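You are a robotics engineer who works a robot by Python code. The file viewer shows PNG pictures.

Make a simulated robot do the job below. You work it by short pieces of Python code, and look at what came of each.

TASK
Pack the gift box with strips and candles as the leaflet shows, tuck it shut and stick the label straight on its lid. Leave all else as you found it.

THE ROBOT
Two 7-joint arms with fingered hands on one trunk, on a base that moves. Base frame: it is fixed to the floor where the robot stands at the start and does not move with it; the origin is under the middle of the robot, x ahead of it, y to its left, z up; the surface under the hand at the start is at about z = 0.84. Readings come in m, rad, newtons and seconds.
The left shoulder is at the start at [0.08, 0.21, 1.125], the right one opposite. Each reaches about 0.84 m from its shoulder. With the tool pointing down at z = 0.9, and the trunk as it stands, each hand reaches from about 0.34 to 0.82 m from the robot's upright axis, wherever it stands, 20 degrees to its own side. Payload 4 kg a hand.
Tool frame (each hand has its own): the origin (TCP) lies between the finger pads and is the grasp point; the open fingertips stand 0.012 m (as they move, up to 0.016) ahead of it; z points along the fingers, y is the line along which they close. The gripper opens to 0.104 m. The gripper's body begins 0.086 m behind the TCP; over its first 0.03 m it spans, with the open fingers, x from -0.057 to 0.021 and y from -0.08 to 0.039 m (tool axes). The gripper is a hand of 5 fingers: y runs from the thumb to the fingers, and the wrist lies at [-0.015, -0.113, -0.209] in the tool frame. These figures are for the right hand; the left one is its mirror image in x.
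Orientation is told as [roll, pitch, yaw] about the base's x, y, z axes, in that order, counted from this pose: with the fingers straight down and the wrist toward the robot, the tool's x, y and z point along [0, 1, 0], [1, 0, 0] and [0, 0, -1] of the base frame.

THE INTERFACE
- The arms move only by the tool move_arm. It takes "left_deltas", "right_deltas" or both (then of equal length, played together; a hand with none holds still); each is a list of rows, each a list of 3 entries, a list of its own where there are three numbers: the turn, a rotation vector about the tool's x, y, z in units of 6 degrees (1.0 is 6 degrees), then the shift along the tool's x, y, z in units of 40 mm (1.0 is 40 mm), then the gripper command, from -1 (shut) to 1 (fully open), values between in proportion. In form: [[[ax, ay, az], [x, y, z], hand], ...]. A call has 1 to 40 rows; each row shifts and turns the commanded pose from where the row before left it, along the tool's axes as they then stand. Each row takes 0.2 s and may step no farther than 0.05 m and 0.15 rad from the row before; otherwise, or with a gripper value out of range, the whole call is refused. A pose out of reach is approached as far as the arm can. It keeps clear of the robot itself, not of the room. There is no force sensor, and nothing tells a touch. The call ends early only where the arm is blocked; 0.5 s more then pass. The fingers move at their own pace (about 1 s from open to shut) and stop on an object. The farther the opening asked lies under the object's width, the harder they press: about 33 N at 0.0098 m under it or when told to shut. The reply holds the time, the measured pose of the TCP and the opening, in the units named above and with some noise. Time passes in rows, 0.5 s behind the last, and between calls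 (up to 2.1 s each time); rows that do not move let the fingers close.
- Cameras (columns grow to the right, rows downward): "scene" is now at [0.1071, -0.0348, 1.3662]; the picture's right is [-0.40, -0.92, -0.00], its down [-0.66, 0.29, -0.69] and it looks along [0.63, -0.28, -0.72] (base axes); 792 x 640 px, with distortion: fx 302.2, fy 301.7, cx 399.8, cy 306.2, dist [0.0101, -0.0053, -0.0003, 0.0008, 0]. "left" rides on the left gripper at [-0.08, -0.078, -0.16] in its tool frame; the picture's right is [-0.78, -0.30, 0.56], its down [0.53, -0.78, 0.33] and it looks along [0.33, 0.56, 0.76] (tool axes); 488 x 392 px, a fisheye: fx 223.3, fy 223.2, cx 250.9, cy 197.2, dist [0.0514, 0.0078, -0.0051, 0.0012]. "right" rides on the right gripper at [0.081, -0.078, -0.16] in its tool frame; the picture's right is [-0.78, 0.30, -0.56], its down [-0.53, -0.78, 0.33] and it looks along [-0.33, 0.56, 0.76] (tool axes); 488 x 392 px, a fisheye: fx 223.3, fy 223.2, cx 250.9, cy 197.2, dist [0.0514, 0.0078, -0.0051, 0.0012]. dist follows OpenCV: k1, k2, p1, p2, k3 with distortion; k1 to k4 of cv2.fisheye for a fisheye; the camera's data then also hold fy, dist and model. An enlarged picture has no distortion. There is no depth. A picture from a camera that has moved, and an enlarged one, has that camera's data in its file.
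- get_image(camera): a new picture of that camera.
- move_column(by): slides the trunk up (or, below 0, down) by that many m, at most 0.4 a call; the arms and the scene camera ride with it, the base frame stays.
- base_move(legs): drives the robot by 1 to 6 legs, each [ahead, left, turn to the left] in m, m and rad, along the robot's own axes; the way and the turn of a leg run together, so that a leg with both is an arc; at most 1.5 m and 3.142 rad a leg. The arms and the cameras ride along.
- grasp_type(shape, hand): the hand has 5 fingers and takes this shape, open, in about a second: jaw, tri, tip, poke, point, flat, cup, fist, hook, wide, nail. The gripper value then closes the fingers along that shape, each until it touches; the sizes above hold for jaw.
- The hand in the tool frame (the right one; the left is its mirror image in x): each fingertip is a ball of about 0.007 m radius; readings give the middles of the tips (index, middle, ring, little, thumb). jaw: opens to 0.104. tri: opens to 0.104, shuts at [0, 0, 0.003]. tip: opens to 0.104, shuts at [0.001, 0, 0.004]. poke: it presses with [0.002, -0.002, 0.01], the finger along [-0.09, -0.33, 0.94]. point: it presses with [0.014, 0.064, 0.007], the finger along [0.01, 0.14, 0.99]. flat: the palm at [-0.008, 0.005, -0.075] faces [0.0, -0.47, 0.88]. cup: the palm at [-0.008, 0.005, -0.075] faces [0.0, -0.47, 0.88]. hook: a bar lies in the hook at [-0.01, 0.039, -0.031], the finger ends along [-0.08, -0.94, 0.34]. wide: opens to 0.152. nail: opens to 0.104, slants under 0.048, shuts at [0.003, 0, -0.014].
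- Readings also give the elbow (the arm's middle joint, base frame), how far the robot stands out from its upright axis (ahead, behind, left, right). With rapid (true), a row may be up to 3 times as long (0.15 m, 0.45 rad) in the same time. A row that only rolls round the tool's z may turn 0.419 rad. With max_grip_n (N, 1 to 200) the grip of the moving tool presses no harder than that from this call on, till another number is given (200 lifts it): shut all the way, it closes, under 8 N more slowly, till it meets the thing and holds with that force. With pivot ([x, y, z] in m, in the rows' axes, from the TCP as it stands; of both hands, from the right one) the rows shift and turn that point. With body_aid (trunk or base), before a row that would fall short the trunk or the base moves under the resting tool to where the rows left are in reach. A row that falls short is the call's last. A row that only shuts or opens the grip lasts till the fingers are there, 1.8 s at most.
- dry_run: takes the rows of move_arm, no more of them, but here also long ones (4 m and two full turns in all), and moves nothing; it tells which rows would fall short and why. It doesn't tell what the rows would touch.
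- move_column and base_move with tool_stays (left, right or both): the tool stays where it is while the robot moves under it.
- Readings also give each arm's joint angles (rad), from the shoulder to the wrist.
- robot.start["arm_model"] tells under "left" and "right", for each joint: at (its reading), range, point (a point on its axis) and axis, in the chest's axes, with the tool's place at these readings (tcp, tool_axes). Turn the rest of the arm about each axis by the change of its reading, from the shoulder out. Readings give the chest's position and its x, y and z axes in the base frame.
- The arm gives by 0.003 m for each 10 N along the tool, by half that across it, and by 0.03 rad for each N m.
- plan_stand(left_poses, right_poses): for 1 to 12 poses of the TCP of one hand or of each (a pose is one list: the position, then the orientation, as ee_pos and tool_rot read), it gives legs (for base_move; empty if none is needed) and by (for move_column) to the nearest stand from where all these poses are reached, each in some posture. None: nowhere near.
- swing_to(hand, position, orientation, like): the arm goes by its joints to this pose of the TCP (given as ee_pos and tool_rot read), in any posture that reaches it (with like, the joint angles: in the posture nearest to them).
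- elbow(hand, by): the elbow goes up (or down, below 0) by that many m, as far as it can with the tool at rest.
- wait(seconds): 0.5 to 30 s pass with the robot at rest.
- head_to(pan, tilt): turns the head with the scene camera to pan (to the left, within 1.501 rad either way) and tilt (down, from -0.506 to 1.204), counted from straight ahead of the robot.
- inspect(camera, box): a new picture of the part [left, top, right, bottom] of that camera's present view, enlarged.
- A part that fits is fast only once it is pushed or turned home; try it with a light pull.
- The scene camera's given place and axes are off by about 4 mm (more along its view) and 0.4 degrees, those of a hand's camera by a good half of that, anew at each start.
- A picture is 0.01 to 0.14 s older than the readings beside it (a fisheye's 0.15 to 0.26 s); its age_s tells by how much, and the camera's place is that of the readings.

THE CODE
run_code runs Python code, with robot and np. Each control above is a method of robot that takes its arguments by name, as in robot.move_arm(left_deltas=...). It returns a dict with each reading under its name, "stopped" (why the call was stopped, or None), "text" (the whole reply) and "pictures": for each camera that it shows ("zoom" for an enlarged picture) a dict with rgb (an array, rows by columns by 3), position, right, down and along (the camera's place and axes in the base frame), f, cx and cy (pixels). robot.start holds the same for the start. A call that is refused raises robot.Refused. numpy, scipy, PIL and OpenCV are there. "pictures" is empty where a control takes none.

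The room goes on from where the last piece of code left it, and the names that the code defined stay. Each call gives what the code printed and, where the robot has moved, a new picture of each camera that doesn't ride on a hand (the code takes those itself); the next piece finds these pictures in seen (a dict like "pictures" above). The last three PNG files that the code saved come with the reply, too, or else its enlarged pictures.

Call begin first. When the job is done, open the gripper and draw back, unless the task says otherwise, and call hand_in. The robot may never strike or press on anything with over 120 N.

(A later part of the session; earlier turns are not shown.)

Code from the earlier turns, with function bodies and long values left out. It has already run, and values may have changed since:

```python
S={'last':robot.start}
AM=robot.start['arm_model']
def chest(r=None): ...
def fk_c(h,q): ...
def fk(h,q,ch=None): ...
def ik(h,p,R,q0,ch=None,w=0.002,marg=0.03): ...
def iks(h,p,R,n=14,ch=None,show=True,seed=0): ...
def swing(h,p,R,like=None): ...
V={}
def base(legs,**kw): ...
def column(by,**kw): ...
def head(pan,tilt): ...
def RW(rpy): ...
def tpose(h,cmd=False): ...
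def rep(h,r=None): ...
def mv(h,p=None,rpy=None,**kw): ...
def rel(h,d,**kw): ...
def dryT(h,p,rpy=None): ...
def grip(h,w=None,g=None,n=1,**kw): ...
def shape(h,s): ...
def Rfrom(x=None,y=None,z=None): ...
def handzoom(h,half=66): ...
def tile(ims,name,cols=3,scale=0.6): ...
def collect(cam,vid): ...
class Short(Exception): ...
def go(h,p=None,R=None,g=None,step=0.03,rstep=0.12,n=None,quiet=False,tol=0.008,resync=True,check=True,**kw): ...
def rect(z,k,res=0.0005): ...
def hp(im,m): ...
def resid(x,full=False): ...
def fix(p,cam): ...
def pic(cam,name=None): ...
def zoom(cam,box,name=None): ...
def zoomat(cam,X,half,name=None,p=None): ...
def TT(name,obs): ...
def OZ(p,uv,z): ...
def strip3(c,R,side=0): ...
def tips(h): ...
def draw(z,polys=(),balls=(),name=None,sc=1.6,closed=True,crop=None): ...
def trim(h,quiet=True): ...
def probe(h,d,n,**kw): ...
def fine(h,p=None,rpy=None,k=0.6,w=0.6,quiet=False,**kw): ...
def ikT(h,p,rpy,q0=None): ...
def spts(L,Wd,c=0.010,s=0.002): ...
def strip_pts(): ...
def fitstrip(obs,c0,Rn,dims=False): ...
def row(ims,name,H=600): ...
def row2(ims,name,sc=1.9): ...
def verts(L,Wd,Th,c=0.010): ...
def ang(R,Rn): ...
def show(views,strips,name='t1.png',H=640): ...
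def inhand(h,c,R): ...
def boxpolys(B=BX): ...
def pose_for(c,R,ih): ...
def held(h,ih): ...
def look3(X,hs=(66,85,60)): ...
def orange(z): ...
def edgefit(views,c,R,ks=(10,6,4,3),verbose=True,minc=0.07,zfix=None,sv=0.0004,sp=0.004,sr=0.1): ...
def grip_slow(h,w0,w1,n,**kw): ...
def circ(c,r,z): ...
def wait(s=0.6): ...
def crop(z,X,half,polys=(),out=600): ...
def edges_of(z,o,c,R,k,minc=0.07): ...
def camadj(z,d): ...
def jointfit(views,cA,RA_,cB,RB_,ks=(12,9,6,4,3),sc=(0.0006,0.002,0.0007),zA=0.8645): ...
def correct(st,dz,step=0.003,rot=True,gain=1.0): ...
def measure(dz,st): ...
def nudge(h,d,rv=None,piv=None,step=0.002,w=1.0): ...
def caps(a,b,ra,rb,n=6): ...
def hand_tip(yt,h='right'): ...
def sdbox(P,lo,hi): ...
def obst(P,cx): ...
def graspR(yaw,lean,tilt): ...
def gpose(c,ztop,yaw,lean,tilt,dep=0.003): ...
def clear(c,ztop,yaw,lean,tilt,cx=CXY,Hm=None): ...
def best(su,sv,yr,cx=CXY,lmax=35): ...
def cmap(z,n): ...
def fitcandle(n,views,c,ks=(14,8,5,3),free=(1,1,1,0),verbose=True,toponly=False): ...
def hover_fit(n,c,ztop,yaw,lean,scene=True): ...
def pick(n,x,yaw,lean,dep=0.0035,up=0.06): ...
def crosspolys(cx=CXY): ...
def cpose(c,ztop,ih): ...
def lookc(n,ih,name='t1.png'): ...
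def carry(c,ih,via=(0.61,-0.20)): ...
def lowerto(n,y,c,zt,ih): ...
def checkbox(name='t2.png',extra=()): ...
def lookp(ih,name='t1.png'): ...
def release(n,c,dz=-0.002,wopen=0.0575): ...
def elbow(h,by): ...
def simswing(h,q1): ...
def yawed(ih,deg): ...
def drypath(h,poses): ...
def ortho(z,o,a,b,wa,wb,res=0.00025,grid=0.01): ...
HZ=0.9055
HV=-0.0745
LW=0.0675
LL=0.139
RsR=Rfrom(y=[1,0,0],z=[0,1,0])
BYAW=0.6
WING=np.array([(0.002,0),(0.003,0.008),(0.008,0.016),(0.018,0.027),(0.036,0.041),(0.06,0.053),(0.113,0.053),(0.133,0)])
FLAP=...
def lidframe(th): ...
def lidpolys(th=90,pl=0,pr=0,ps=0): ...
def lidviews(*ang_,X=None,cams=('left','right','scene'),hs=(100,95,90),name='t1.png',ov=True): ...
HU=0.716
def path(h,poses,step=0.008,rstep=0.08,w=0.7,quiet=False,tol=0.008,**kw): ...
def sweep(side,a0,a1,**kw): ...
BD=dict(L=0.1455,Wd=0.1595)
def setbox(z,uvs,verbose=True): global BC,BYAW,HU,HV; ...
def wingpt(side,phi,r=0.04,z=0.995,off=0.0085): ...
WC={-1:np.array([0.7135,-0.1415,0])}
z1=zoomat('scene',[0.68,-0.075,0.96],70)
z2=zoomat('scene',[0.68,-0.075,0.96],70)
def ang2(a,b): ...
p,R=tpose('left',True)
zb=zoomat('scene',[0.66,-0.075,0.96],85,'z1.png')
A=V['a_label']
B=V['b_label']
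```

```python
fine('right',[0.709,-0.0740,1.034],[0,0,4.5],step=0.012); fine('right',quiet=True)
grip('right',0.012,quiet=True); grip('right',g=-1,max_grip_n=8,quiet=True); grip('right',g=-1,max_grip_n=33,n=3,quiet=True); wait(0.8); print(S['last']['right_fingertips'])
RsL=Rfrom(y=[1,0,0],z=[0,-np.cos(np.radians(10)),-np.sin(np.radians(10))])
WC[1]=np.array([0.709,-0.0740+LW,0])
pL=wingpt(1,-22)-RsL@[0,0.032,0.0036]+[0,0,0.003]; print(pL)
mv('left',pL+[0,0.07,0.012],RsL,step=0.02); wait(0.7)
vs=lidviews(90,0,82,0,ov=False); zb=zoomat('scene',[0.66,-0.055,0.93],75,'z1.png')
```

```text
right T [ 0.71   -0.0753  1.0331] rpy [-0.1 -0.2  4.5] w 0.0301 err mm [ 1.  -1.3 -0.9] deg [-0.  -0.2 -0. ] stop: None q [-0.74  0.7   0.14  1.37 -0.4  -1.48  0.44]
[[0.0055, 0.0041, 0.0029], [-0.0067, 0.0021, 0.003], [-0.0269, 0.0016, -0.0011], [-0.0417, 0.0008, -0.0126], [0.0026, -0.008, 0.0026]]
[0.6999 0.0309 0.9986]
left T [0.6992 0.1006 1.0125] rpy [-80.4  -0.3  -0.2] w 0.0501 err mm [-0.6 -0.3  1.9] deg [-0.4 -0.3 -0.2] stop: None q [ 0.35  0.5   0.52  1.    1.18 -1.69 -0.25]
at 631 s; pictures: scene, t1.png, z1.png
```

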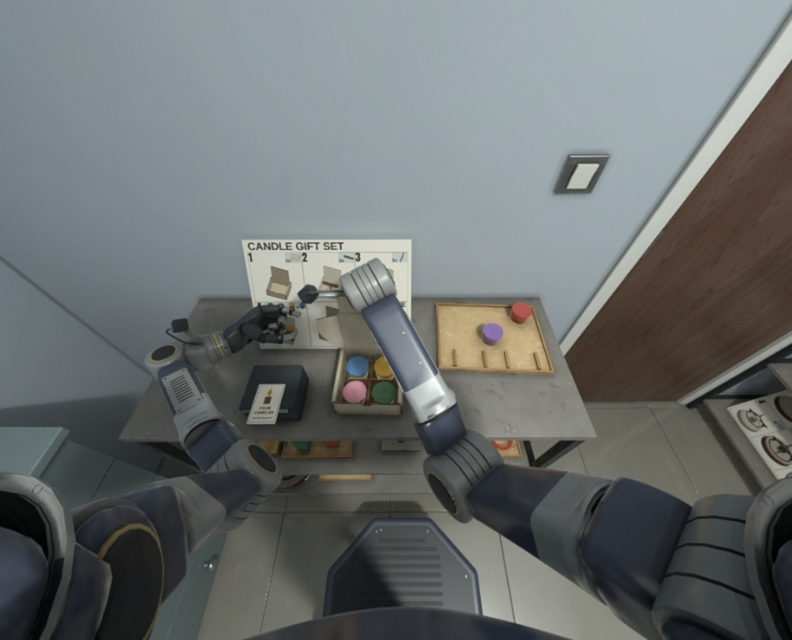

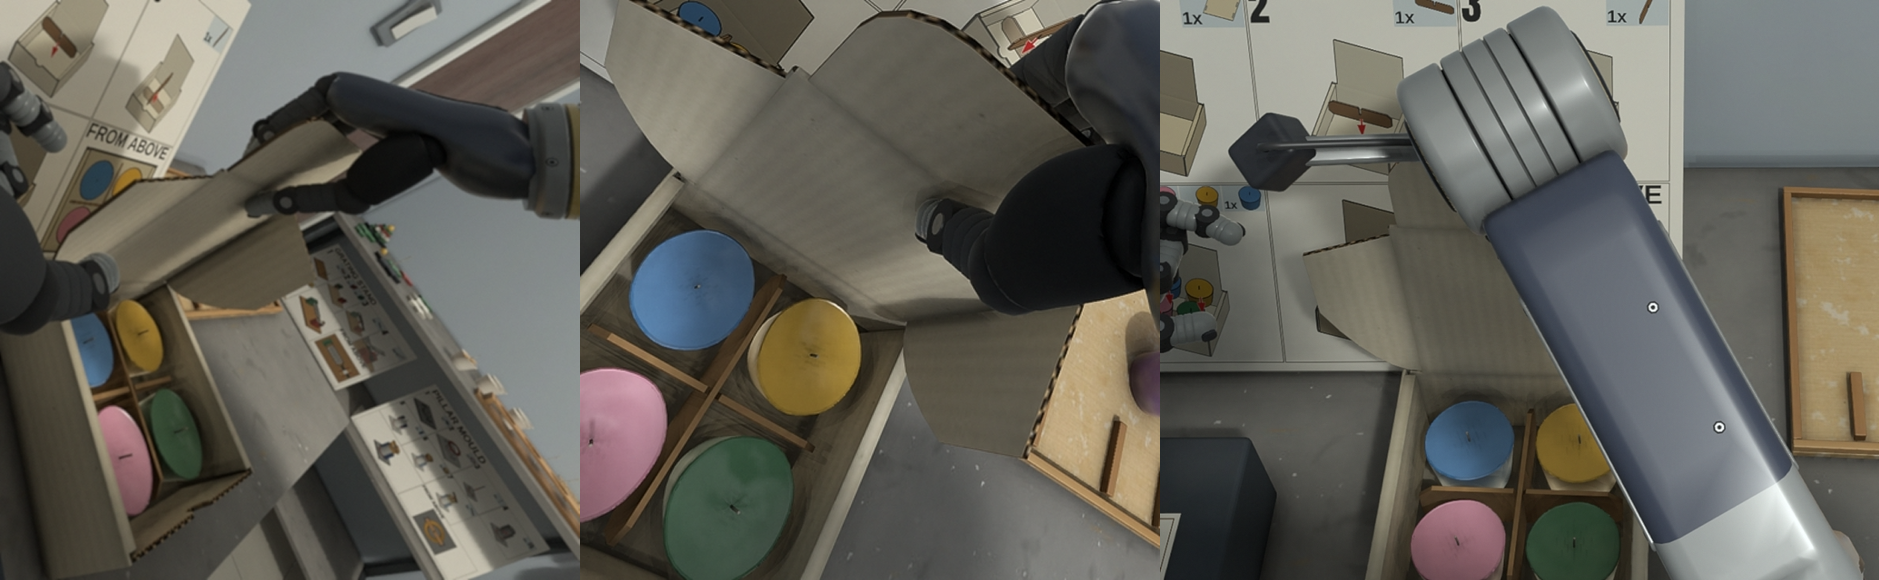

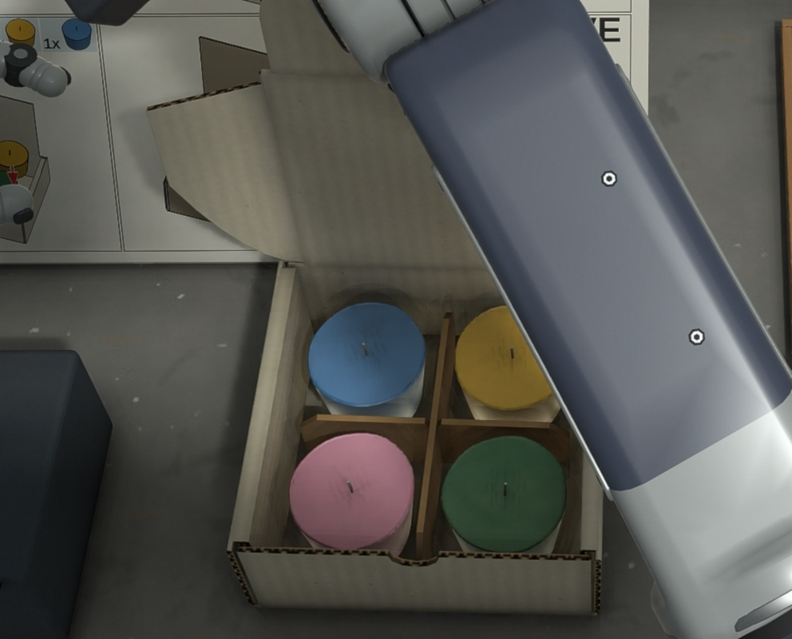

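```python
rep('left'); rep('right')
print(WC, pL, BC, BYAW)
```

```text
left T [0.6994 0.1006 1.0123] rpy [-80.2  -0.5  -0.1] w 0.0501 err mm [-0.5 -0.4  1.7] deg [-0.2 -0.5 -0.1] stop: None q [ 0.35  0.5   0.52  1.    1.18 -1.68 -0.25]
right T [ 0.7105 -0.0746  1.0351] rpy [-0.2 -0.1  4.6] w 0.0 err mm [ 1.5 -0.6  1.1] deg [-0.2 -0.1  0.1] stop: None q [-0.74  0.7   0.14  1.37 -0.4  -1.48  0.44]
{-1: array([ 0.7135, -0.1415,  0.    ]), 1: array([ 0.709 , -0.0065,  0.    ])} [0.6999 0.0309 0.9986] [ 0.6327 -0.0811] 5.229454711673594
at 631 s; pictures: none, as the robot has not moved
```

```python
zb=zoomat('scene',[0.64,-0.075,0.92],70,'t2.png')
vs=lidviews(90,0,82,0,ov=False)
print(zb['rgb'].shape)
```

```text
(639, 792, 3)
at 631 s; pictures: t2.png, t1.png
```

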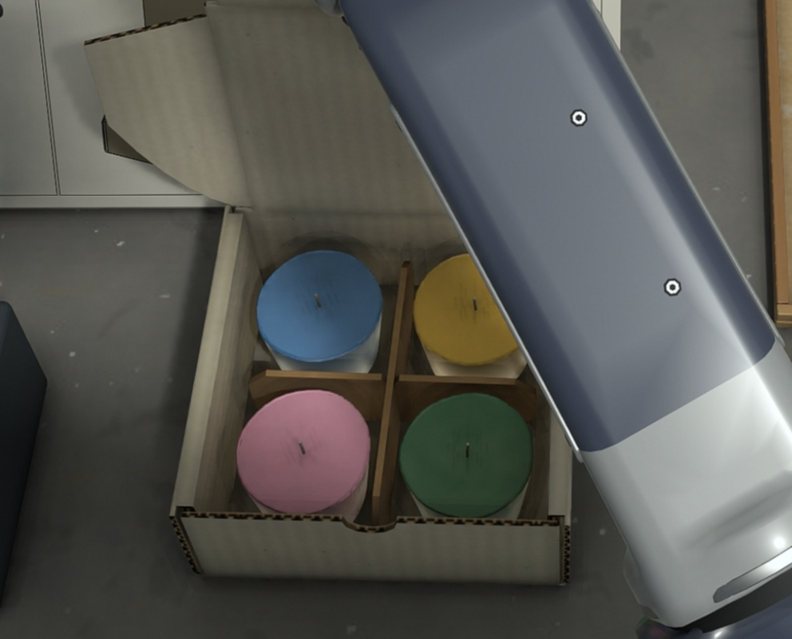

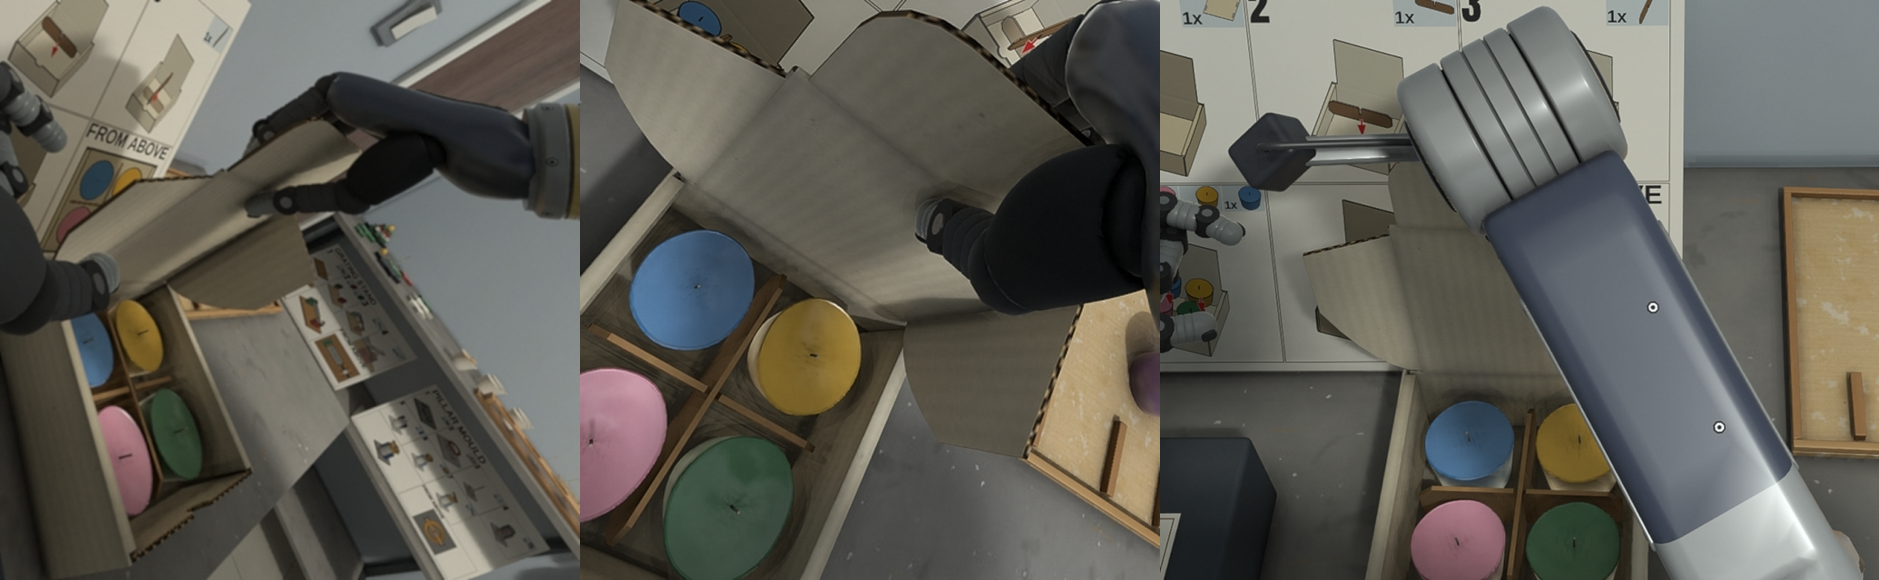

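```python
setbox(zb,[(172,512),(571,521),None,(225,206)])
vs=lidviews(90,0,82,0,name='t2.png')
path('left',[(pL+[0,0.025,0],RsL),(pL,RsL)])
print(tips('left'))
vs=lidviews(90,0,82,0,name='t1.png',ov=False)
```

```text
box centre [ 0.6336 -0.071 ] yaw -1.0 hinge 0.7057 -0.0723 res 0.7
left T [0.6985 0.03   0.9991] rpy [-80.2  -0.5  -0.1] w 0.0501 err mm [-1.3 -1.   0.5] deg [-0.2 -0.5 -0.1] stop: None q [ 0.15  0.35  0.51  1.14  1.27 -1.52 -0.22]
[[0.7305 0.0268 0.9995]
 [0.6959 0.078  0.9975]
 [0.6911 0.0882 0.9836]
 [0.6912 0.0972 0.9732]
 [0.6661 0.0274 0.9983]]
at 634 s; pictures: scene, t2.png, t1.png
```

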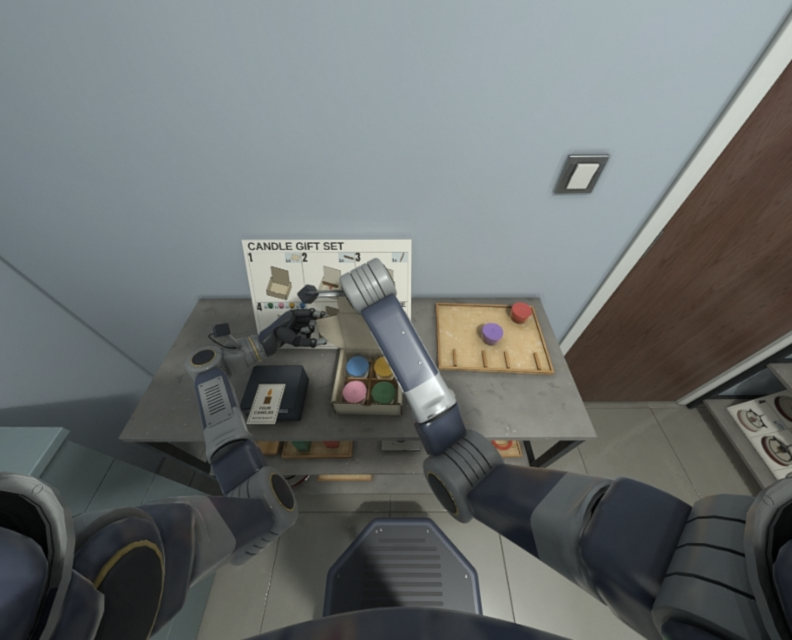

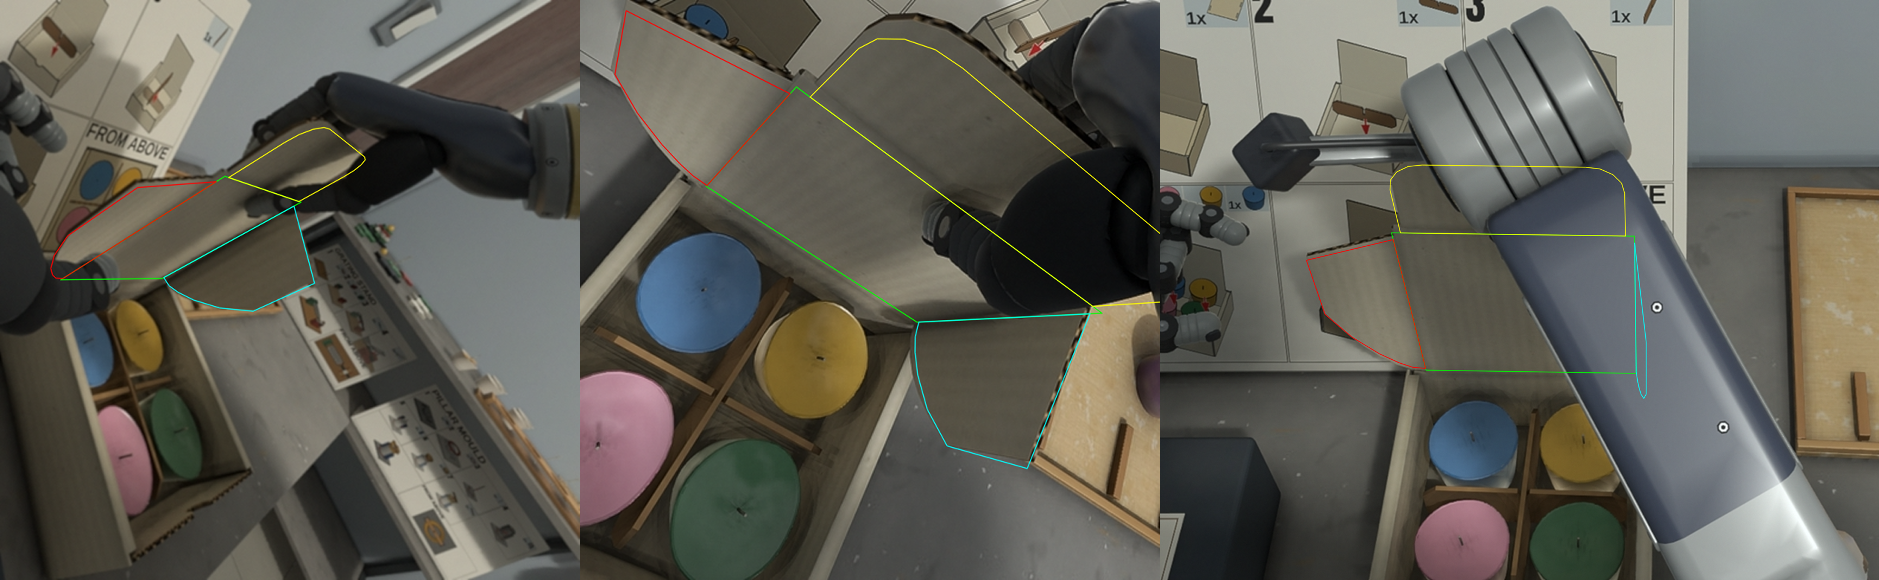

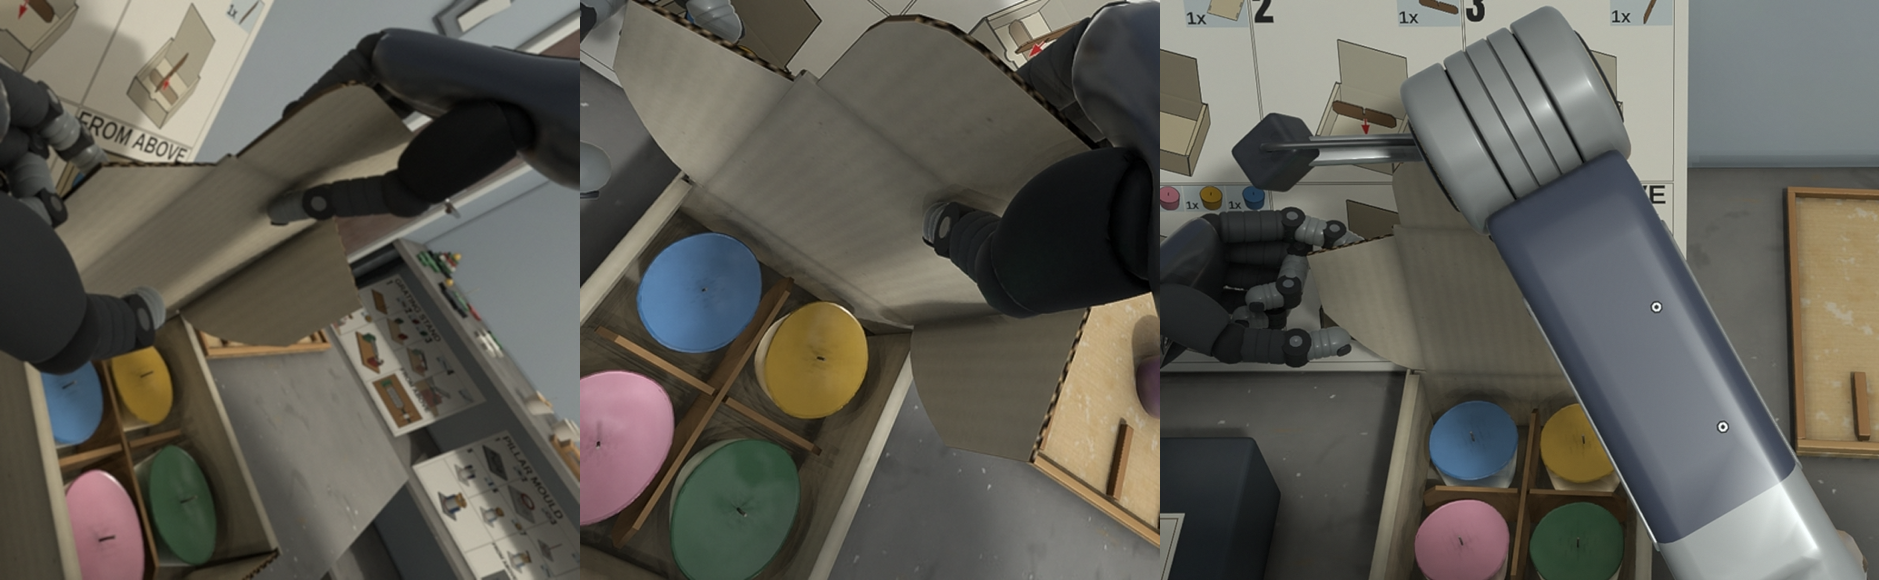

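```python
WC[1]=np.array([0.707,-0.005,0])
sweep(1,-22,75)
vs=lidviews(90,75,82,8,name='t1.png')
```

```text
left T [0.6366 0.0191 0.9959] rpy [-80.2  -0.4   0.2] w 0.0481 err mm [-2.   1.9  0.3] deg [-0.2 -0.4  0.2] stop: None q [ 0.11  0.14  0.52  1.36  1.38 -1.52 -0.19]
index [-0.0007, 0.0306, 0.0034]
at 638 s; pictures: scene, t1.png
```

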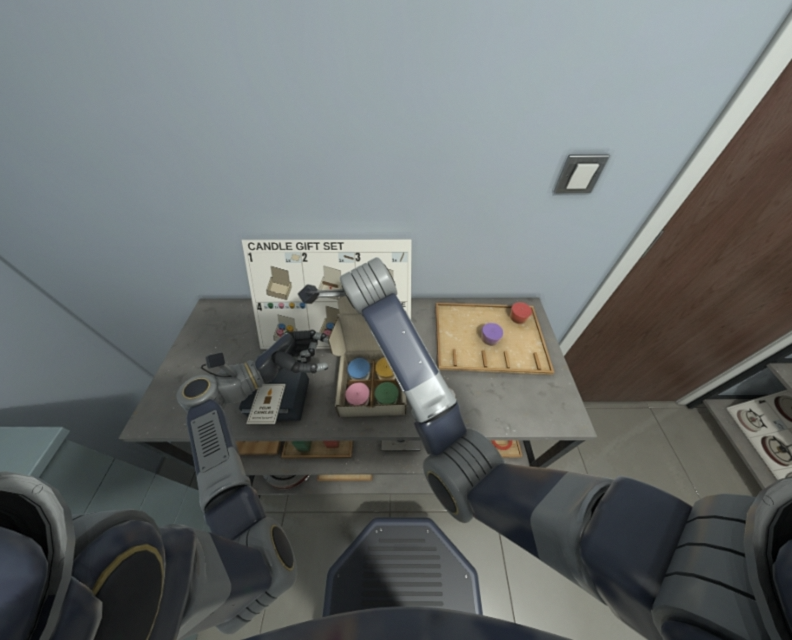

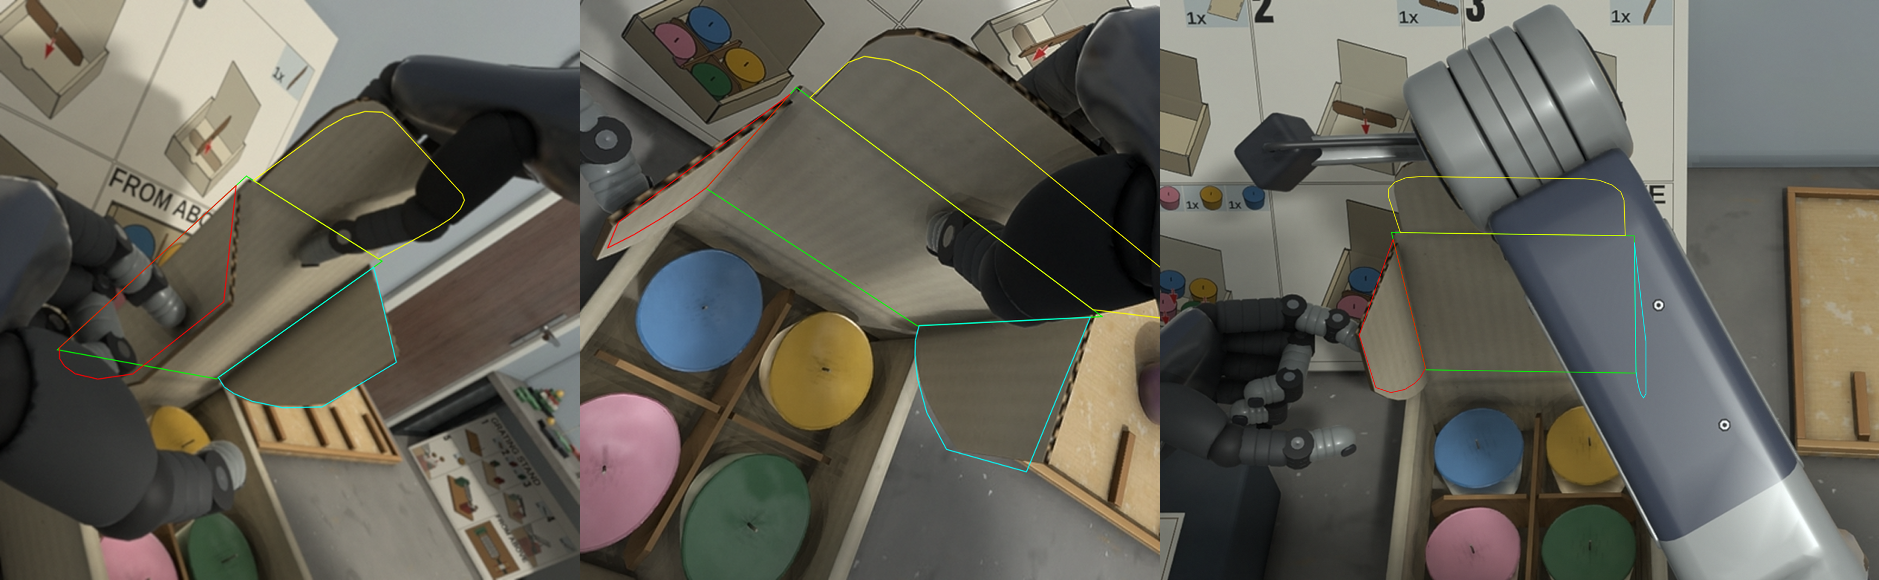

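```python
WC[1]=np.array([0.705,-0.0055,0])
sweep(1,75,110)
zb=zoomat('scene',[0.64,-0.075,0.92],70,'t2.png')
vs=lidviews(90,110,82,0,name='t1.png')
```

```text
left T [ 0.6313 -0.0079  0.9968] rpy [-80.2  -0.3  -0.1] w 0.0496 err mm [-1.2 -0.2  1.2] deg [-0.2 -0.3 -0.1] stop: None q [ 0.05  0.07  0.48  1.42  1.42 -1.43 -0.18]
index [-0.0011, 0.0306, 0.0041]
at 640 s; pictures: scene, t2.png, t1.png
```

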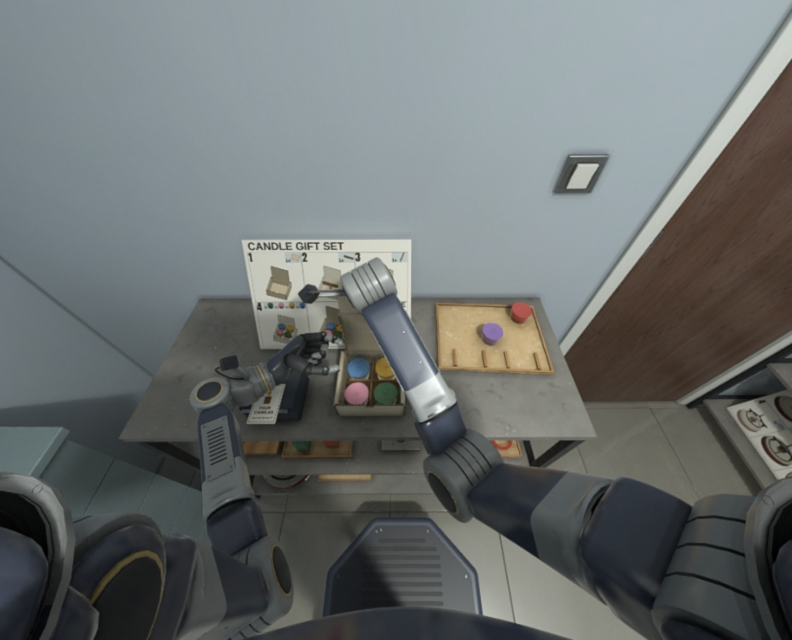

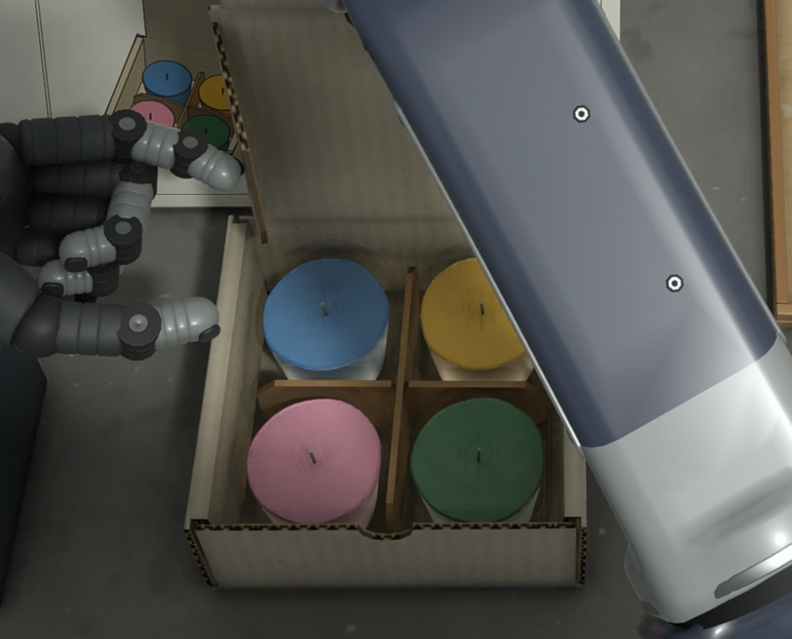

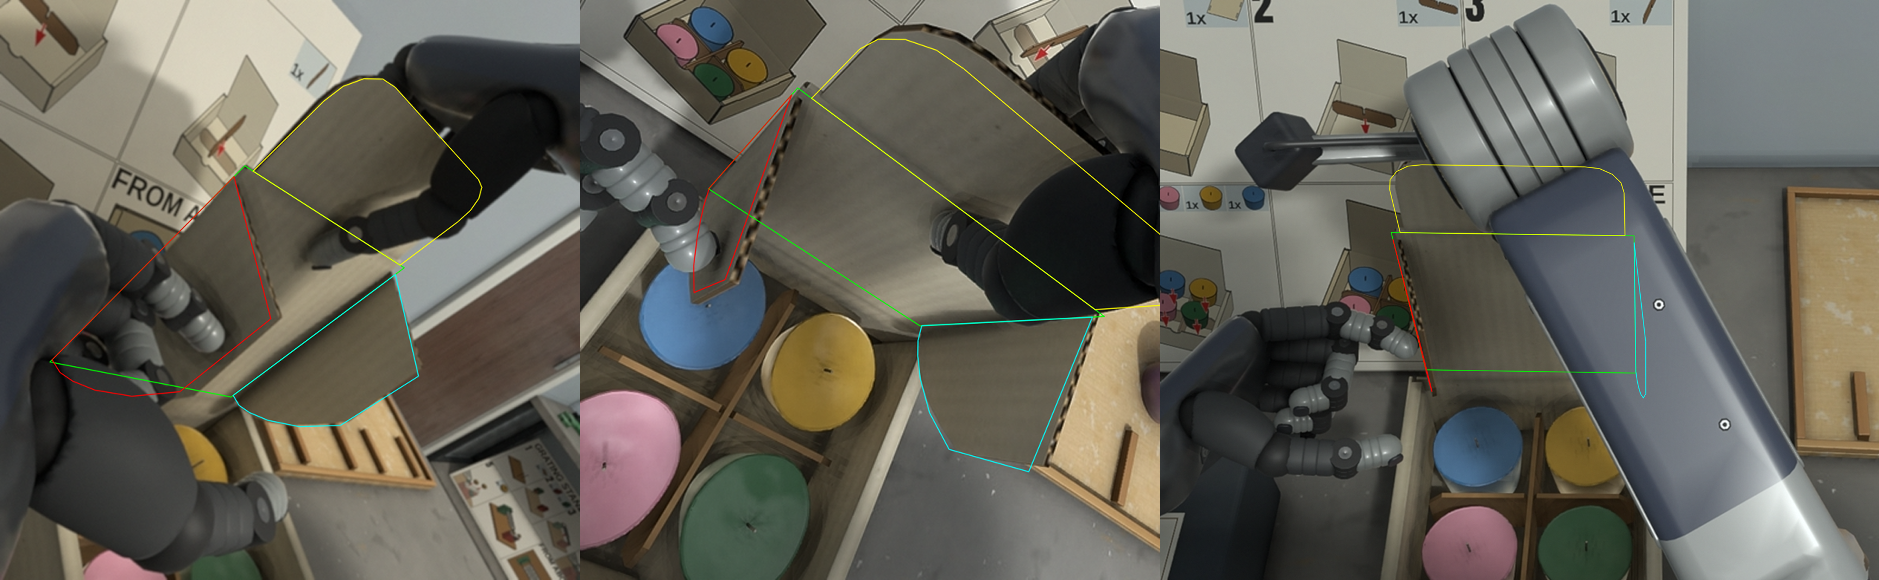

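```python
setbox(zb,[(186,523),(586,520),None,(229,216)])
sweep(1,110,125)
vs=lidviews(90,124,82,0,name='t2.png')
sweep(1,125,60)
vs=lidviews(90,84,82,0,name='t1.png')
```

```text
box centre [ 0.6309 -0.0754] yaw 0.7 hinge 0.7031 -0.0745 res 1.2
left T [ 0.6332 -0.0176  0.9971] rpy [-80.2  -0.5  -0.1] w 0.0505 err mm [-2.2  0.3  1.5] deg [-0.2 -0.5 -0.1] stop: None q [ 0.02  0.06  0.46  1.43  1.42 -1.39 -0.18]
index [-0.0005, 0.0321, 0.0042]
left T [0.6416 0.0233 0.9963] rpy [-80.2  -0.4  -0.2] w 0.0508 err mm [-1.  -2.1  0.7] deg [-0.2 -0.4 -0.2] stop: None q [ 0.13  0.17  0.52  1.33  1.36 -1.54 -0.2 ]
index [-0.0005, 0.0321, 0.0042]
at 644 s; pictures: scene, t2.png, t1.png
```

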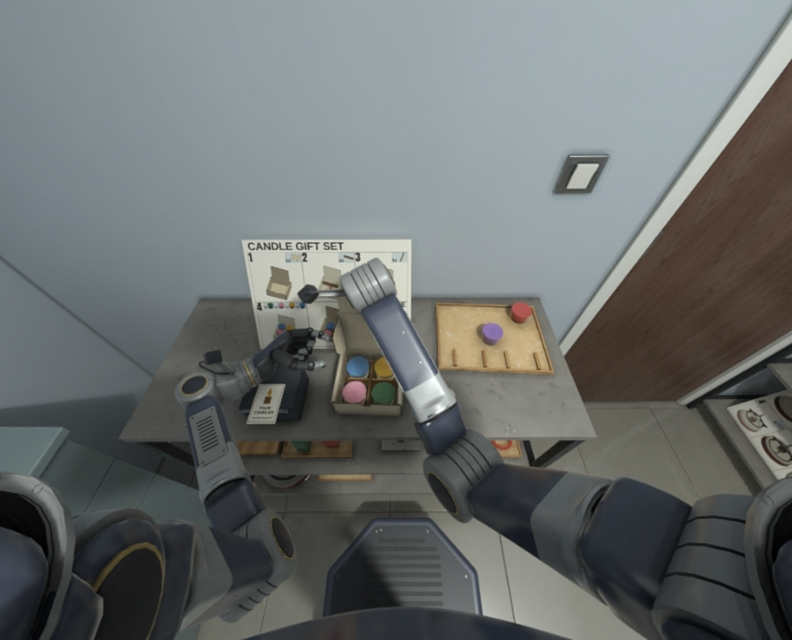

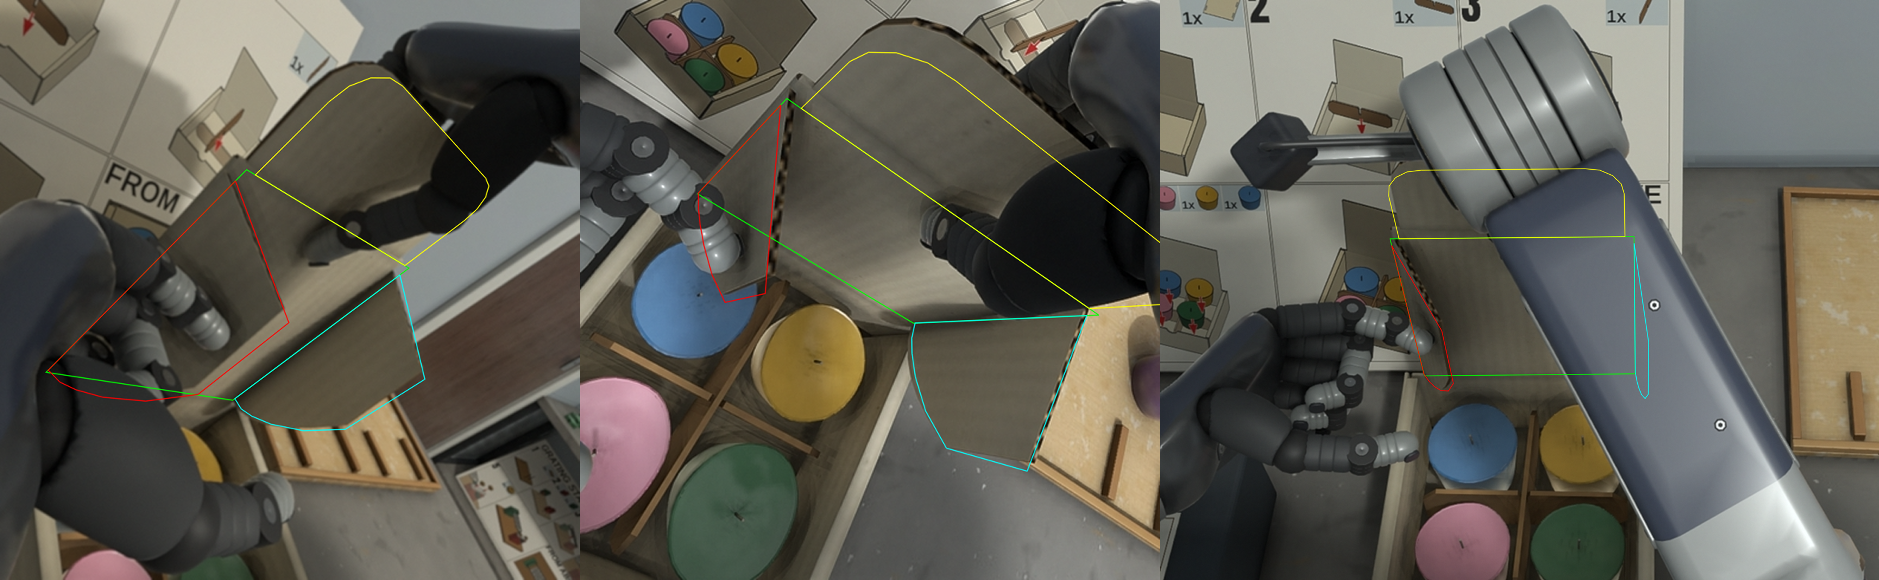

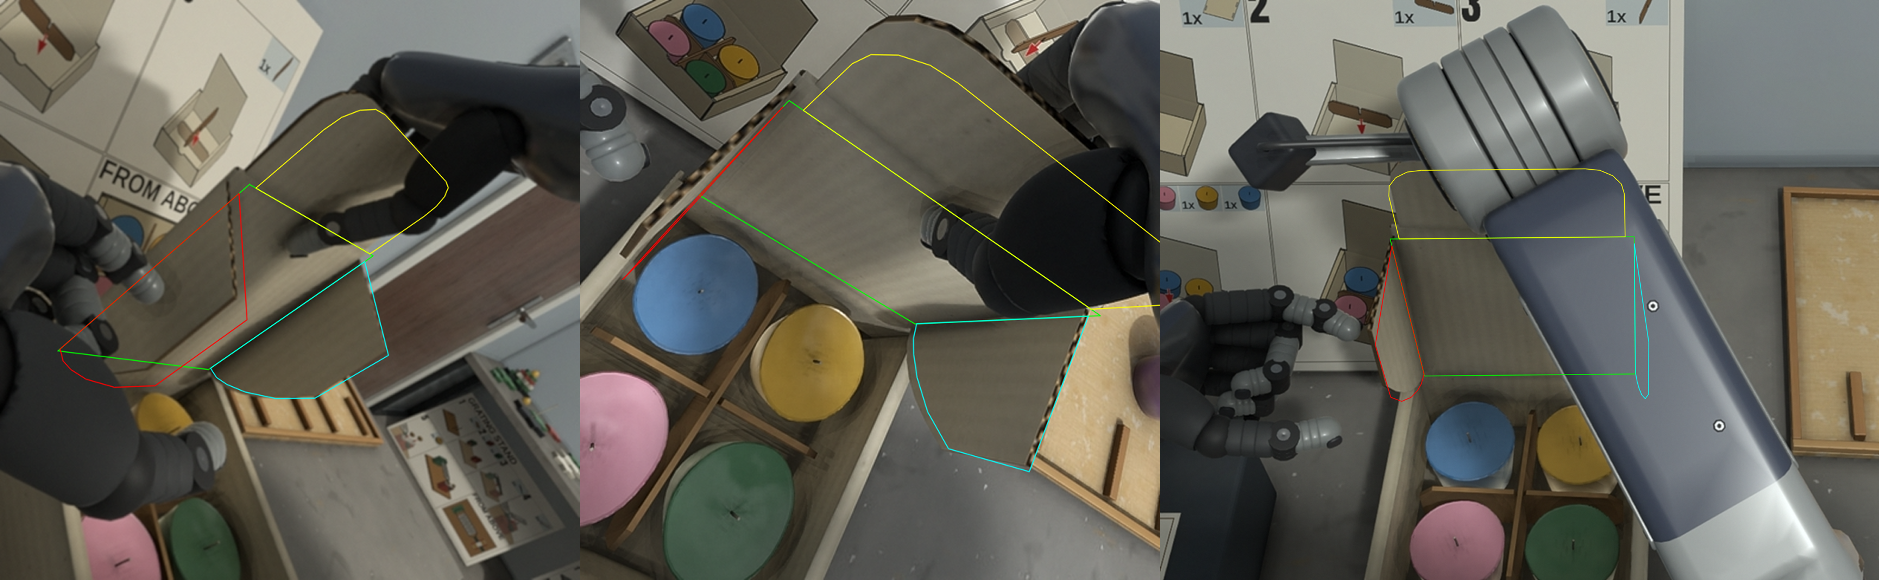

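```python
p,_=tpose('left',True)
mv('left',p+[0,0.08,0.02],RsL,step=0.015)
grip('right',0.03,n=3); wait(0.6)
p,_=tpose('right',True)
mv('right',p+[0,0,0.095],[0,0,0],step=0.012); wait(0.6)
mv('right',[0.66,-0.25,1.16],[0,0,0],step=0.025); wait(0.6)
zb=zoomat('scene',[0.65,-0.075,0.96],80,'t2.png')
```

```text
left T [0.6434 0.1077 1.0152] rpy [-80.    0.   -0.1] w 0.0508 err mm [ 0.8  2.2 -0.4] deg [ 0.  -0.  -0.1] stop: None q [ 0.36  0.36  0.57  1.2   1.22 -1.79 -0.2 ]
right T [ 0.7111 -0.0751  1.0332] rpy [-0.2  0.   4.5] w 0.0318 err mm [ 2.1 -1.1 -0.8] deg [-0.2 -0.  -0. ] stop: None q [-0.74  0.71  0.14  1.37 -0.4  -1.48  0.44]
right T [ 0.7073 -0.073   1.1293] rpy [0.  0.  0.2] w 0.0318 err mm [-1.7  1.   0.3] deg [0.  0.  0.2] stop: None q [-0.75  0.91  0.12  1.4  -0.47 -1.73  0.43]
right T [ 0.6606 -0.2525  1.1626] rpy [0.1 0.1 0.3] w 0.0318 err mm [ 0.6 -2.5  2.6] deg [0.1 0.1 0.3] stop: None q [-0.5   0.78  0.24  1.93 -0.36 -2.02  0.  ]
at 654 s; pictures: scene, t2.png
```

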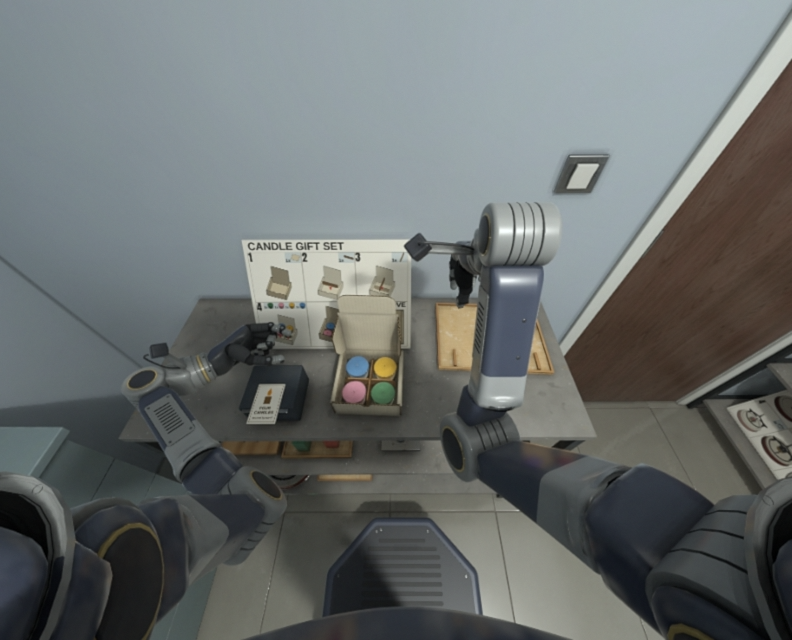

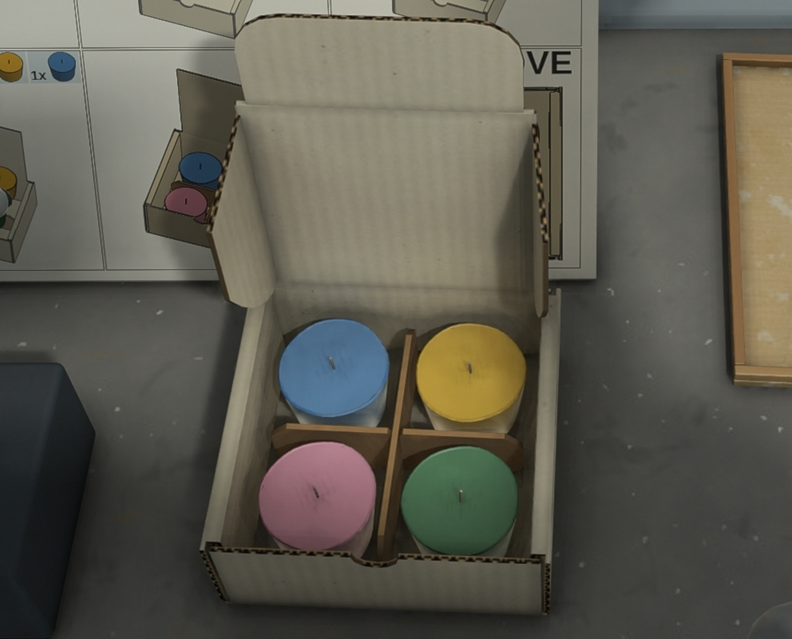

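```python
setbox(zb,[(200,546),(551,558),(561,290),None])
vs=lidviews(91,83,82,0,name='t1.png',hs=(100,95,80))
print(WING, FLAP, BD)
```

```text
box centre [ 0.6326 -0.071 ] yaw -2.3 hinge 0.7047 -0.074 res 1.5
[[0.002 0.   ]
 [0.003 0.008]
 [0.008 0.016]
 [0.018 0.027]
 [0.036 0.041]
 [0.06  0.053]
 [0.113 0.053]
 [0.133 0.   ]] [[-0.0625  0.    ]
 [-0.0625  0.036 ]
 [-0.061   0.044 ]
 [-0.0566  0.0505]
 [-0.05    0.0548]
 [-0.0425  0.056 ]
 [ 0.0425  0.056 ]
 [ 0.05    0.0548]
 [ 0.0566  0.0505]
 [ 0.061   0.044 ]
 [ 0.0625  0.036 ]
 [ 0.0625  0.    ]] {'L': 0.1455, 'Wd': 0.1595}
at 654 s; pictures: t1.png
```

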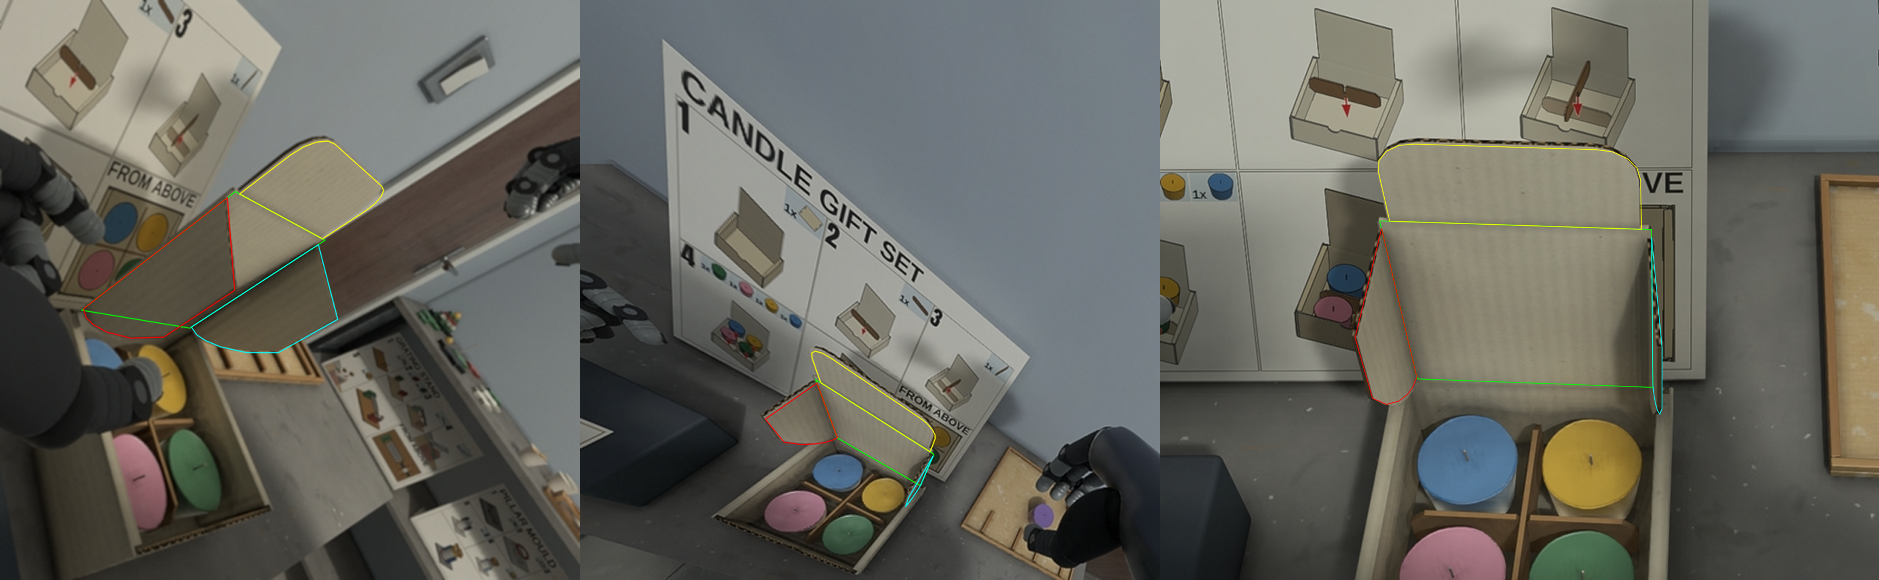

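```python
def flapframe(th,ps):
    o,s,v,n=lidframe(th); a=np.radians(ps); d=s*np.cos(a)+n*np.sin(a); m=-s*np.sin(a)+n*np.cos(a)
    return o+LL*s,d,m,v     # crease, along flap, inner normal, left
def pinchpose(th,ps,ex=0,r=0.038):
    c,d,m,v=flapframe(th,ps); R=graspR(BYAW,0,th-ps-90+ex)
    return c+r*d-R@[0,0,0.003],R
seq=[(91,0,0),(88,3,-8),(86,15,-10),(87,30,-8),(90,45,-5),(93,60,-3),(96,75,0),(99,90,2),(101,100,4)]
PP=[pinchpose(*s) for s in seq]
for p,R in PP: print(np.round(p,4))
q=np.array(S['last']['right_joints']) if 'right_joints' in S['last'] else None
print([k for k in S['last'].keys()])
```

```text
[ 0.7079 -0.0741  1.0855]
[ 0.6959 -0.0736  1.0852]
[ 0.6812 -0.073   1.0827]
[ 0.6748 -0.0727  1.0784]
[ 0.6756 -0.0728  1.0733]
[ 0.6776 -0.0729  1.0665]
[ 0.681  -0.073   1.0584]
[ 0.686  -0.0732  1.0493]
[ 0.6903 -0.0734  1.0429]
['stopped', 'text', 'clock', 'left_ee_pos', 'left_tool_rot', 'left_gripper_width', 'left_shape', 'left_fingertips', 'left_joint angles', 'left_elbow', 'right_ee_pos', 'right_tool_rot', 'right_gripper_width', 'right_shape', 'right_fingertips', 'right_joint angles', 'right_elbow', 'trunk travel left (down, up)', 'robot x, y, heading', 'stands out', 'chest position', 'chest axes', 'head pan, tilt', 'pictures']
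at 654 s; pictures: none, as the robot has not moved
```

```python
shape('right','tri')
mv('right',PP[0][0]+[0,0,0.05],PP[0][1],step=0.025,g=2*0.035/0.104-1); wait(0.6)
print(drypath('right',PP))
q=None
for p,R in PP: q=ikT('right',np.round(p,3),R,q)
print(AM['right']['range']); print(tips('right'))
vs=lidviews(91,83,82,0,name='t1.png',X=[0.70,HV,1.06])
```

```text
right tri 0.101 [[0.0085, 0.0584, 0.0028], [-0.0095, 0.0577, 0.0042], [-0.0253, -0.0075, -0.051], [-0.0371, -0.0091, -0.057], [0.0003, -0.0597, 0.0022]]
right T [ 0.706  -0.073   1.1333] rpy [ 0.1  0.7 -2.3] w 0.0361 err mm [-1.9  1.1 -2.2] deg [ 0.  -0.3  0. ] stop: None q [-0.75  0.94  0.12  1.37 -0.49 -1.75  0.47]
17
every row is in reach
right fingertips at the last pose, as now bent (base frame): [[0.631, -0.302, 1.065], [0.624, -0.319, 1.066], [0.561, -0.309, 1.039], [0.551, -0.317, 1.038], [0.623, -0.308, 1.015]]
right [ 0.708 -0.074  1.085]  q [-0.75  0.83  0.13  1.37 -0.47 -1.65  0.51] e 0.0 mm 0.0 deg elbow [ 0.4  -0.21  1.11]
right [ 0.696 -0.074  1.085]  q [-0.8   0.64  0.05  1.55 -0.6  -1.5   0.61] e 0.0 mm 0.0 deg elbow [ 0.37 -0.24  1.07]
right [ 0.681 -0.073  1.083]  q [-0.84  0.44 -0.05  1.66 -0.85 -1.31  0.81] e 0.0 mm 0.0 deg elbow [ 0.33 -0.28  1.04]
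right [ 0.675 -0.073  1.078]  q [-0.85  0.31 -0.11  1.65 -1.1  -1.16  1.04] e 0.0 mm 0.0 deg elbow [ 0.3  -0.3   1.03]
right [ 0.676 -0.073  1.073]  q [-0.84  0.24 -0.15  1.58 -1.33 -1.08  1.26] e 0.0 mm 0.0 deg elbow [ 0.29 -0.32  1.03]
right [ 0.678 -0.073  1.067]  q [-0.82  0.2  -0.19  1.47 -1.62 -1.05  1.54] e 0.0 mm 0.0 deg elbow [ 0.28 -0.33  1.03]
right [ 0.681 -0.073  1.058]  q [-0.78  0.2  -0.23  1.32 -1.88 -1.09  1.8 ] e 0.0 mm 0.0 deg elbow [ 0.28 -0.33  1.03]
right [ 0.686 -0.073  1.049]  q [-0.73  0.24 -0.28  1.11 -2.11 -1.21  2.05] e 0.0 mm 0.0 deg elbow [ 0.3  -0.33  1.03]
right [ 0.69  -0.073  1.043]  q [-0.71  0.29 -0.3   0.95 -2.22 -1.32  2.18] e 0.0 mm 0.0 deg elbow [ 0.31 -0.32  1.03]
[[-1.8675, 1.8675], [-1.15192, 2.16421], [-2.56563, 2.56563], [0.03491, 2.56563], [-2.86234, 2.86234], [-2.00713, 2.00713], [-3.00197, 3.00197]]
[[ 0.731  -0.0655  1.1279]
 [ 0.7312 -0.0832  1.128 ]
 [ 0.6991 -0.0973  1.1884]
 [ 0.6976 -0.1088  1.1941]
 [ 0.6798 -0.0719  1.1308]]
at 657 s; pictures: scene, t1.png
```

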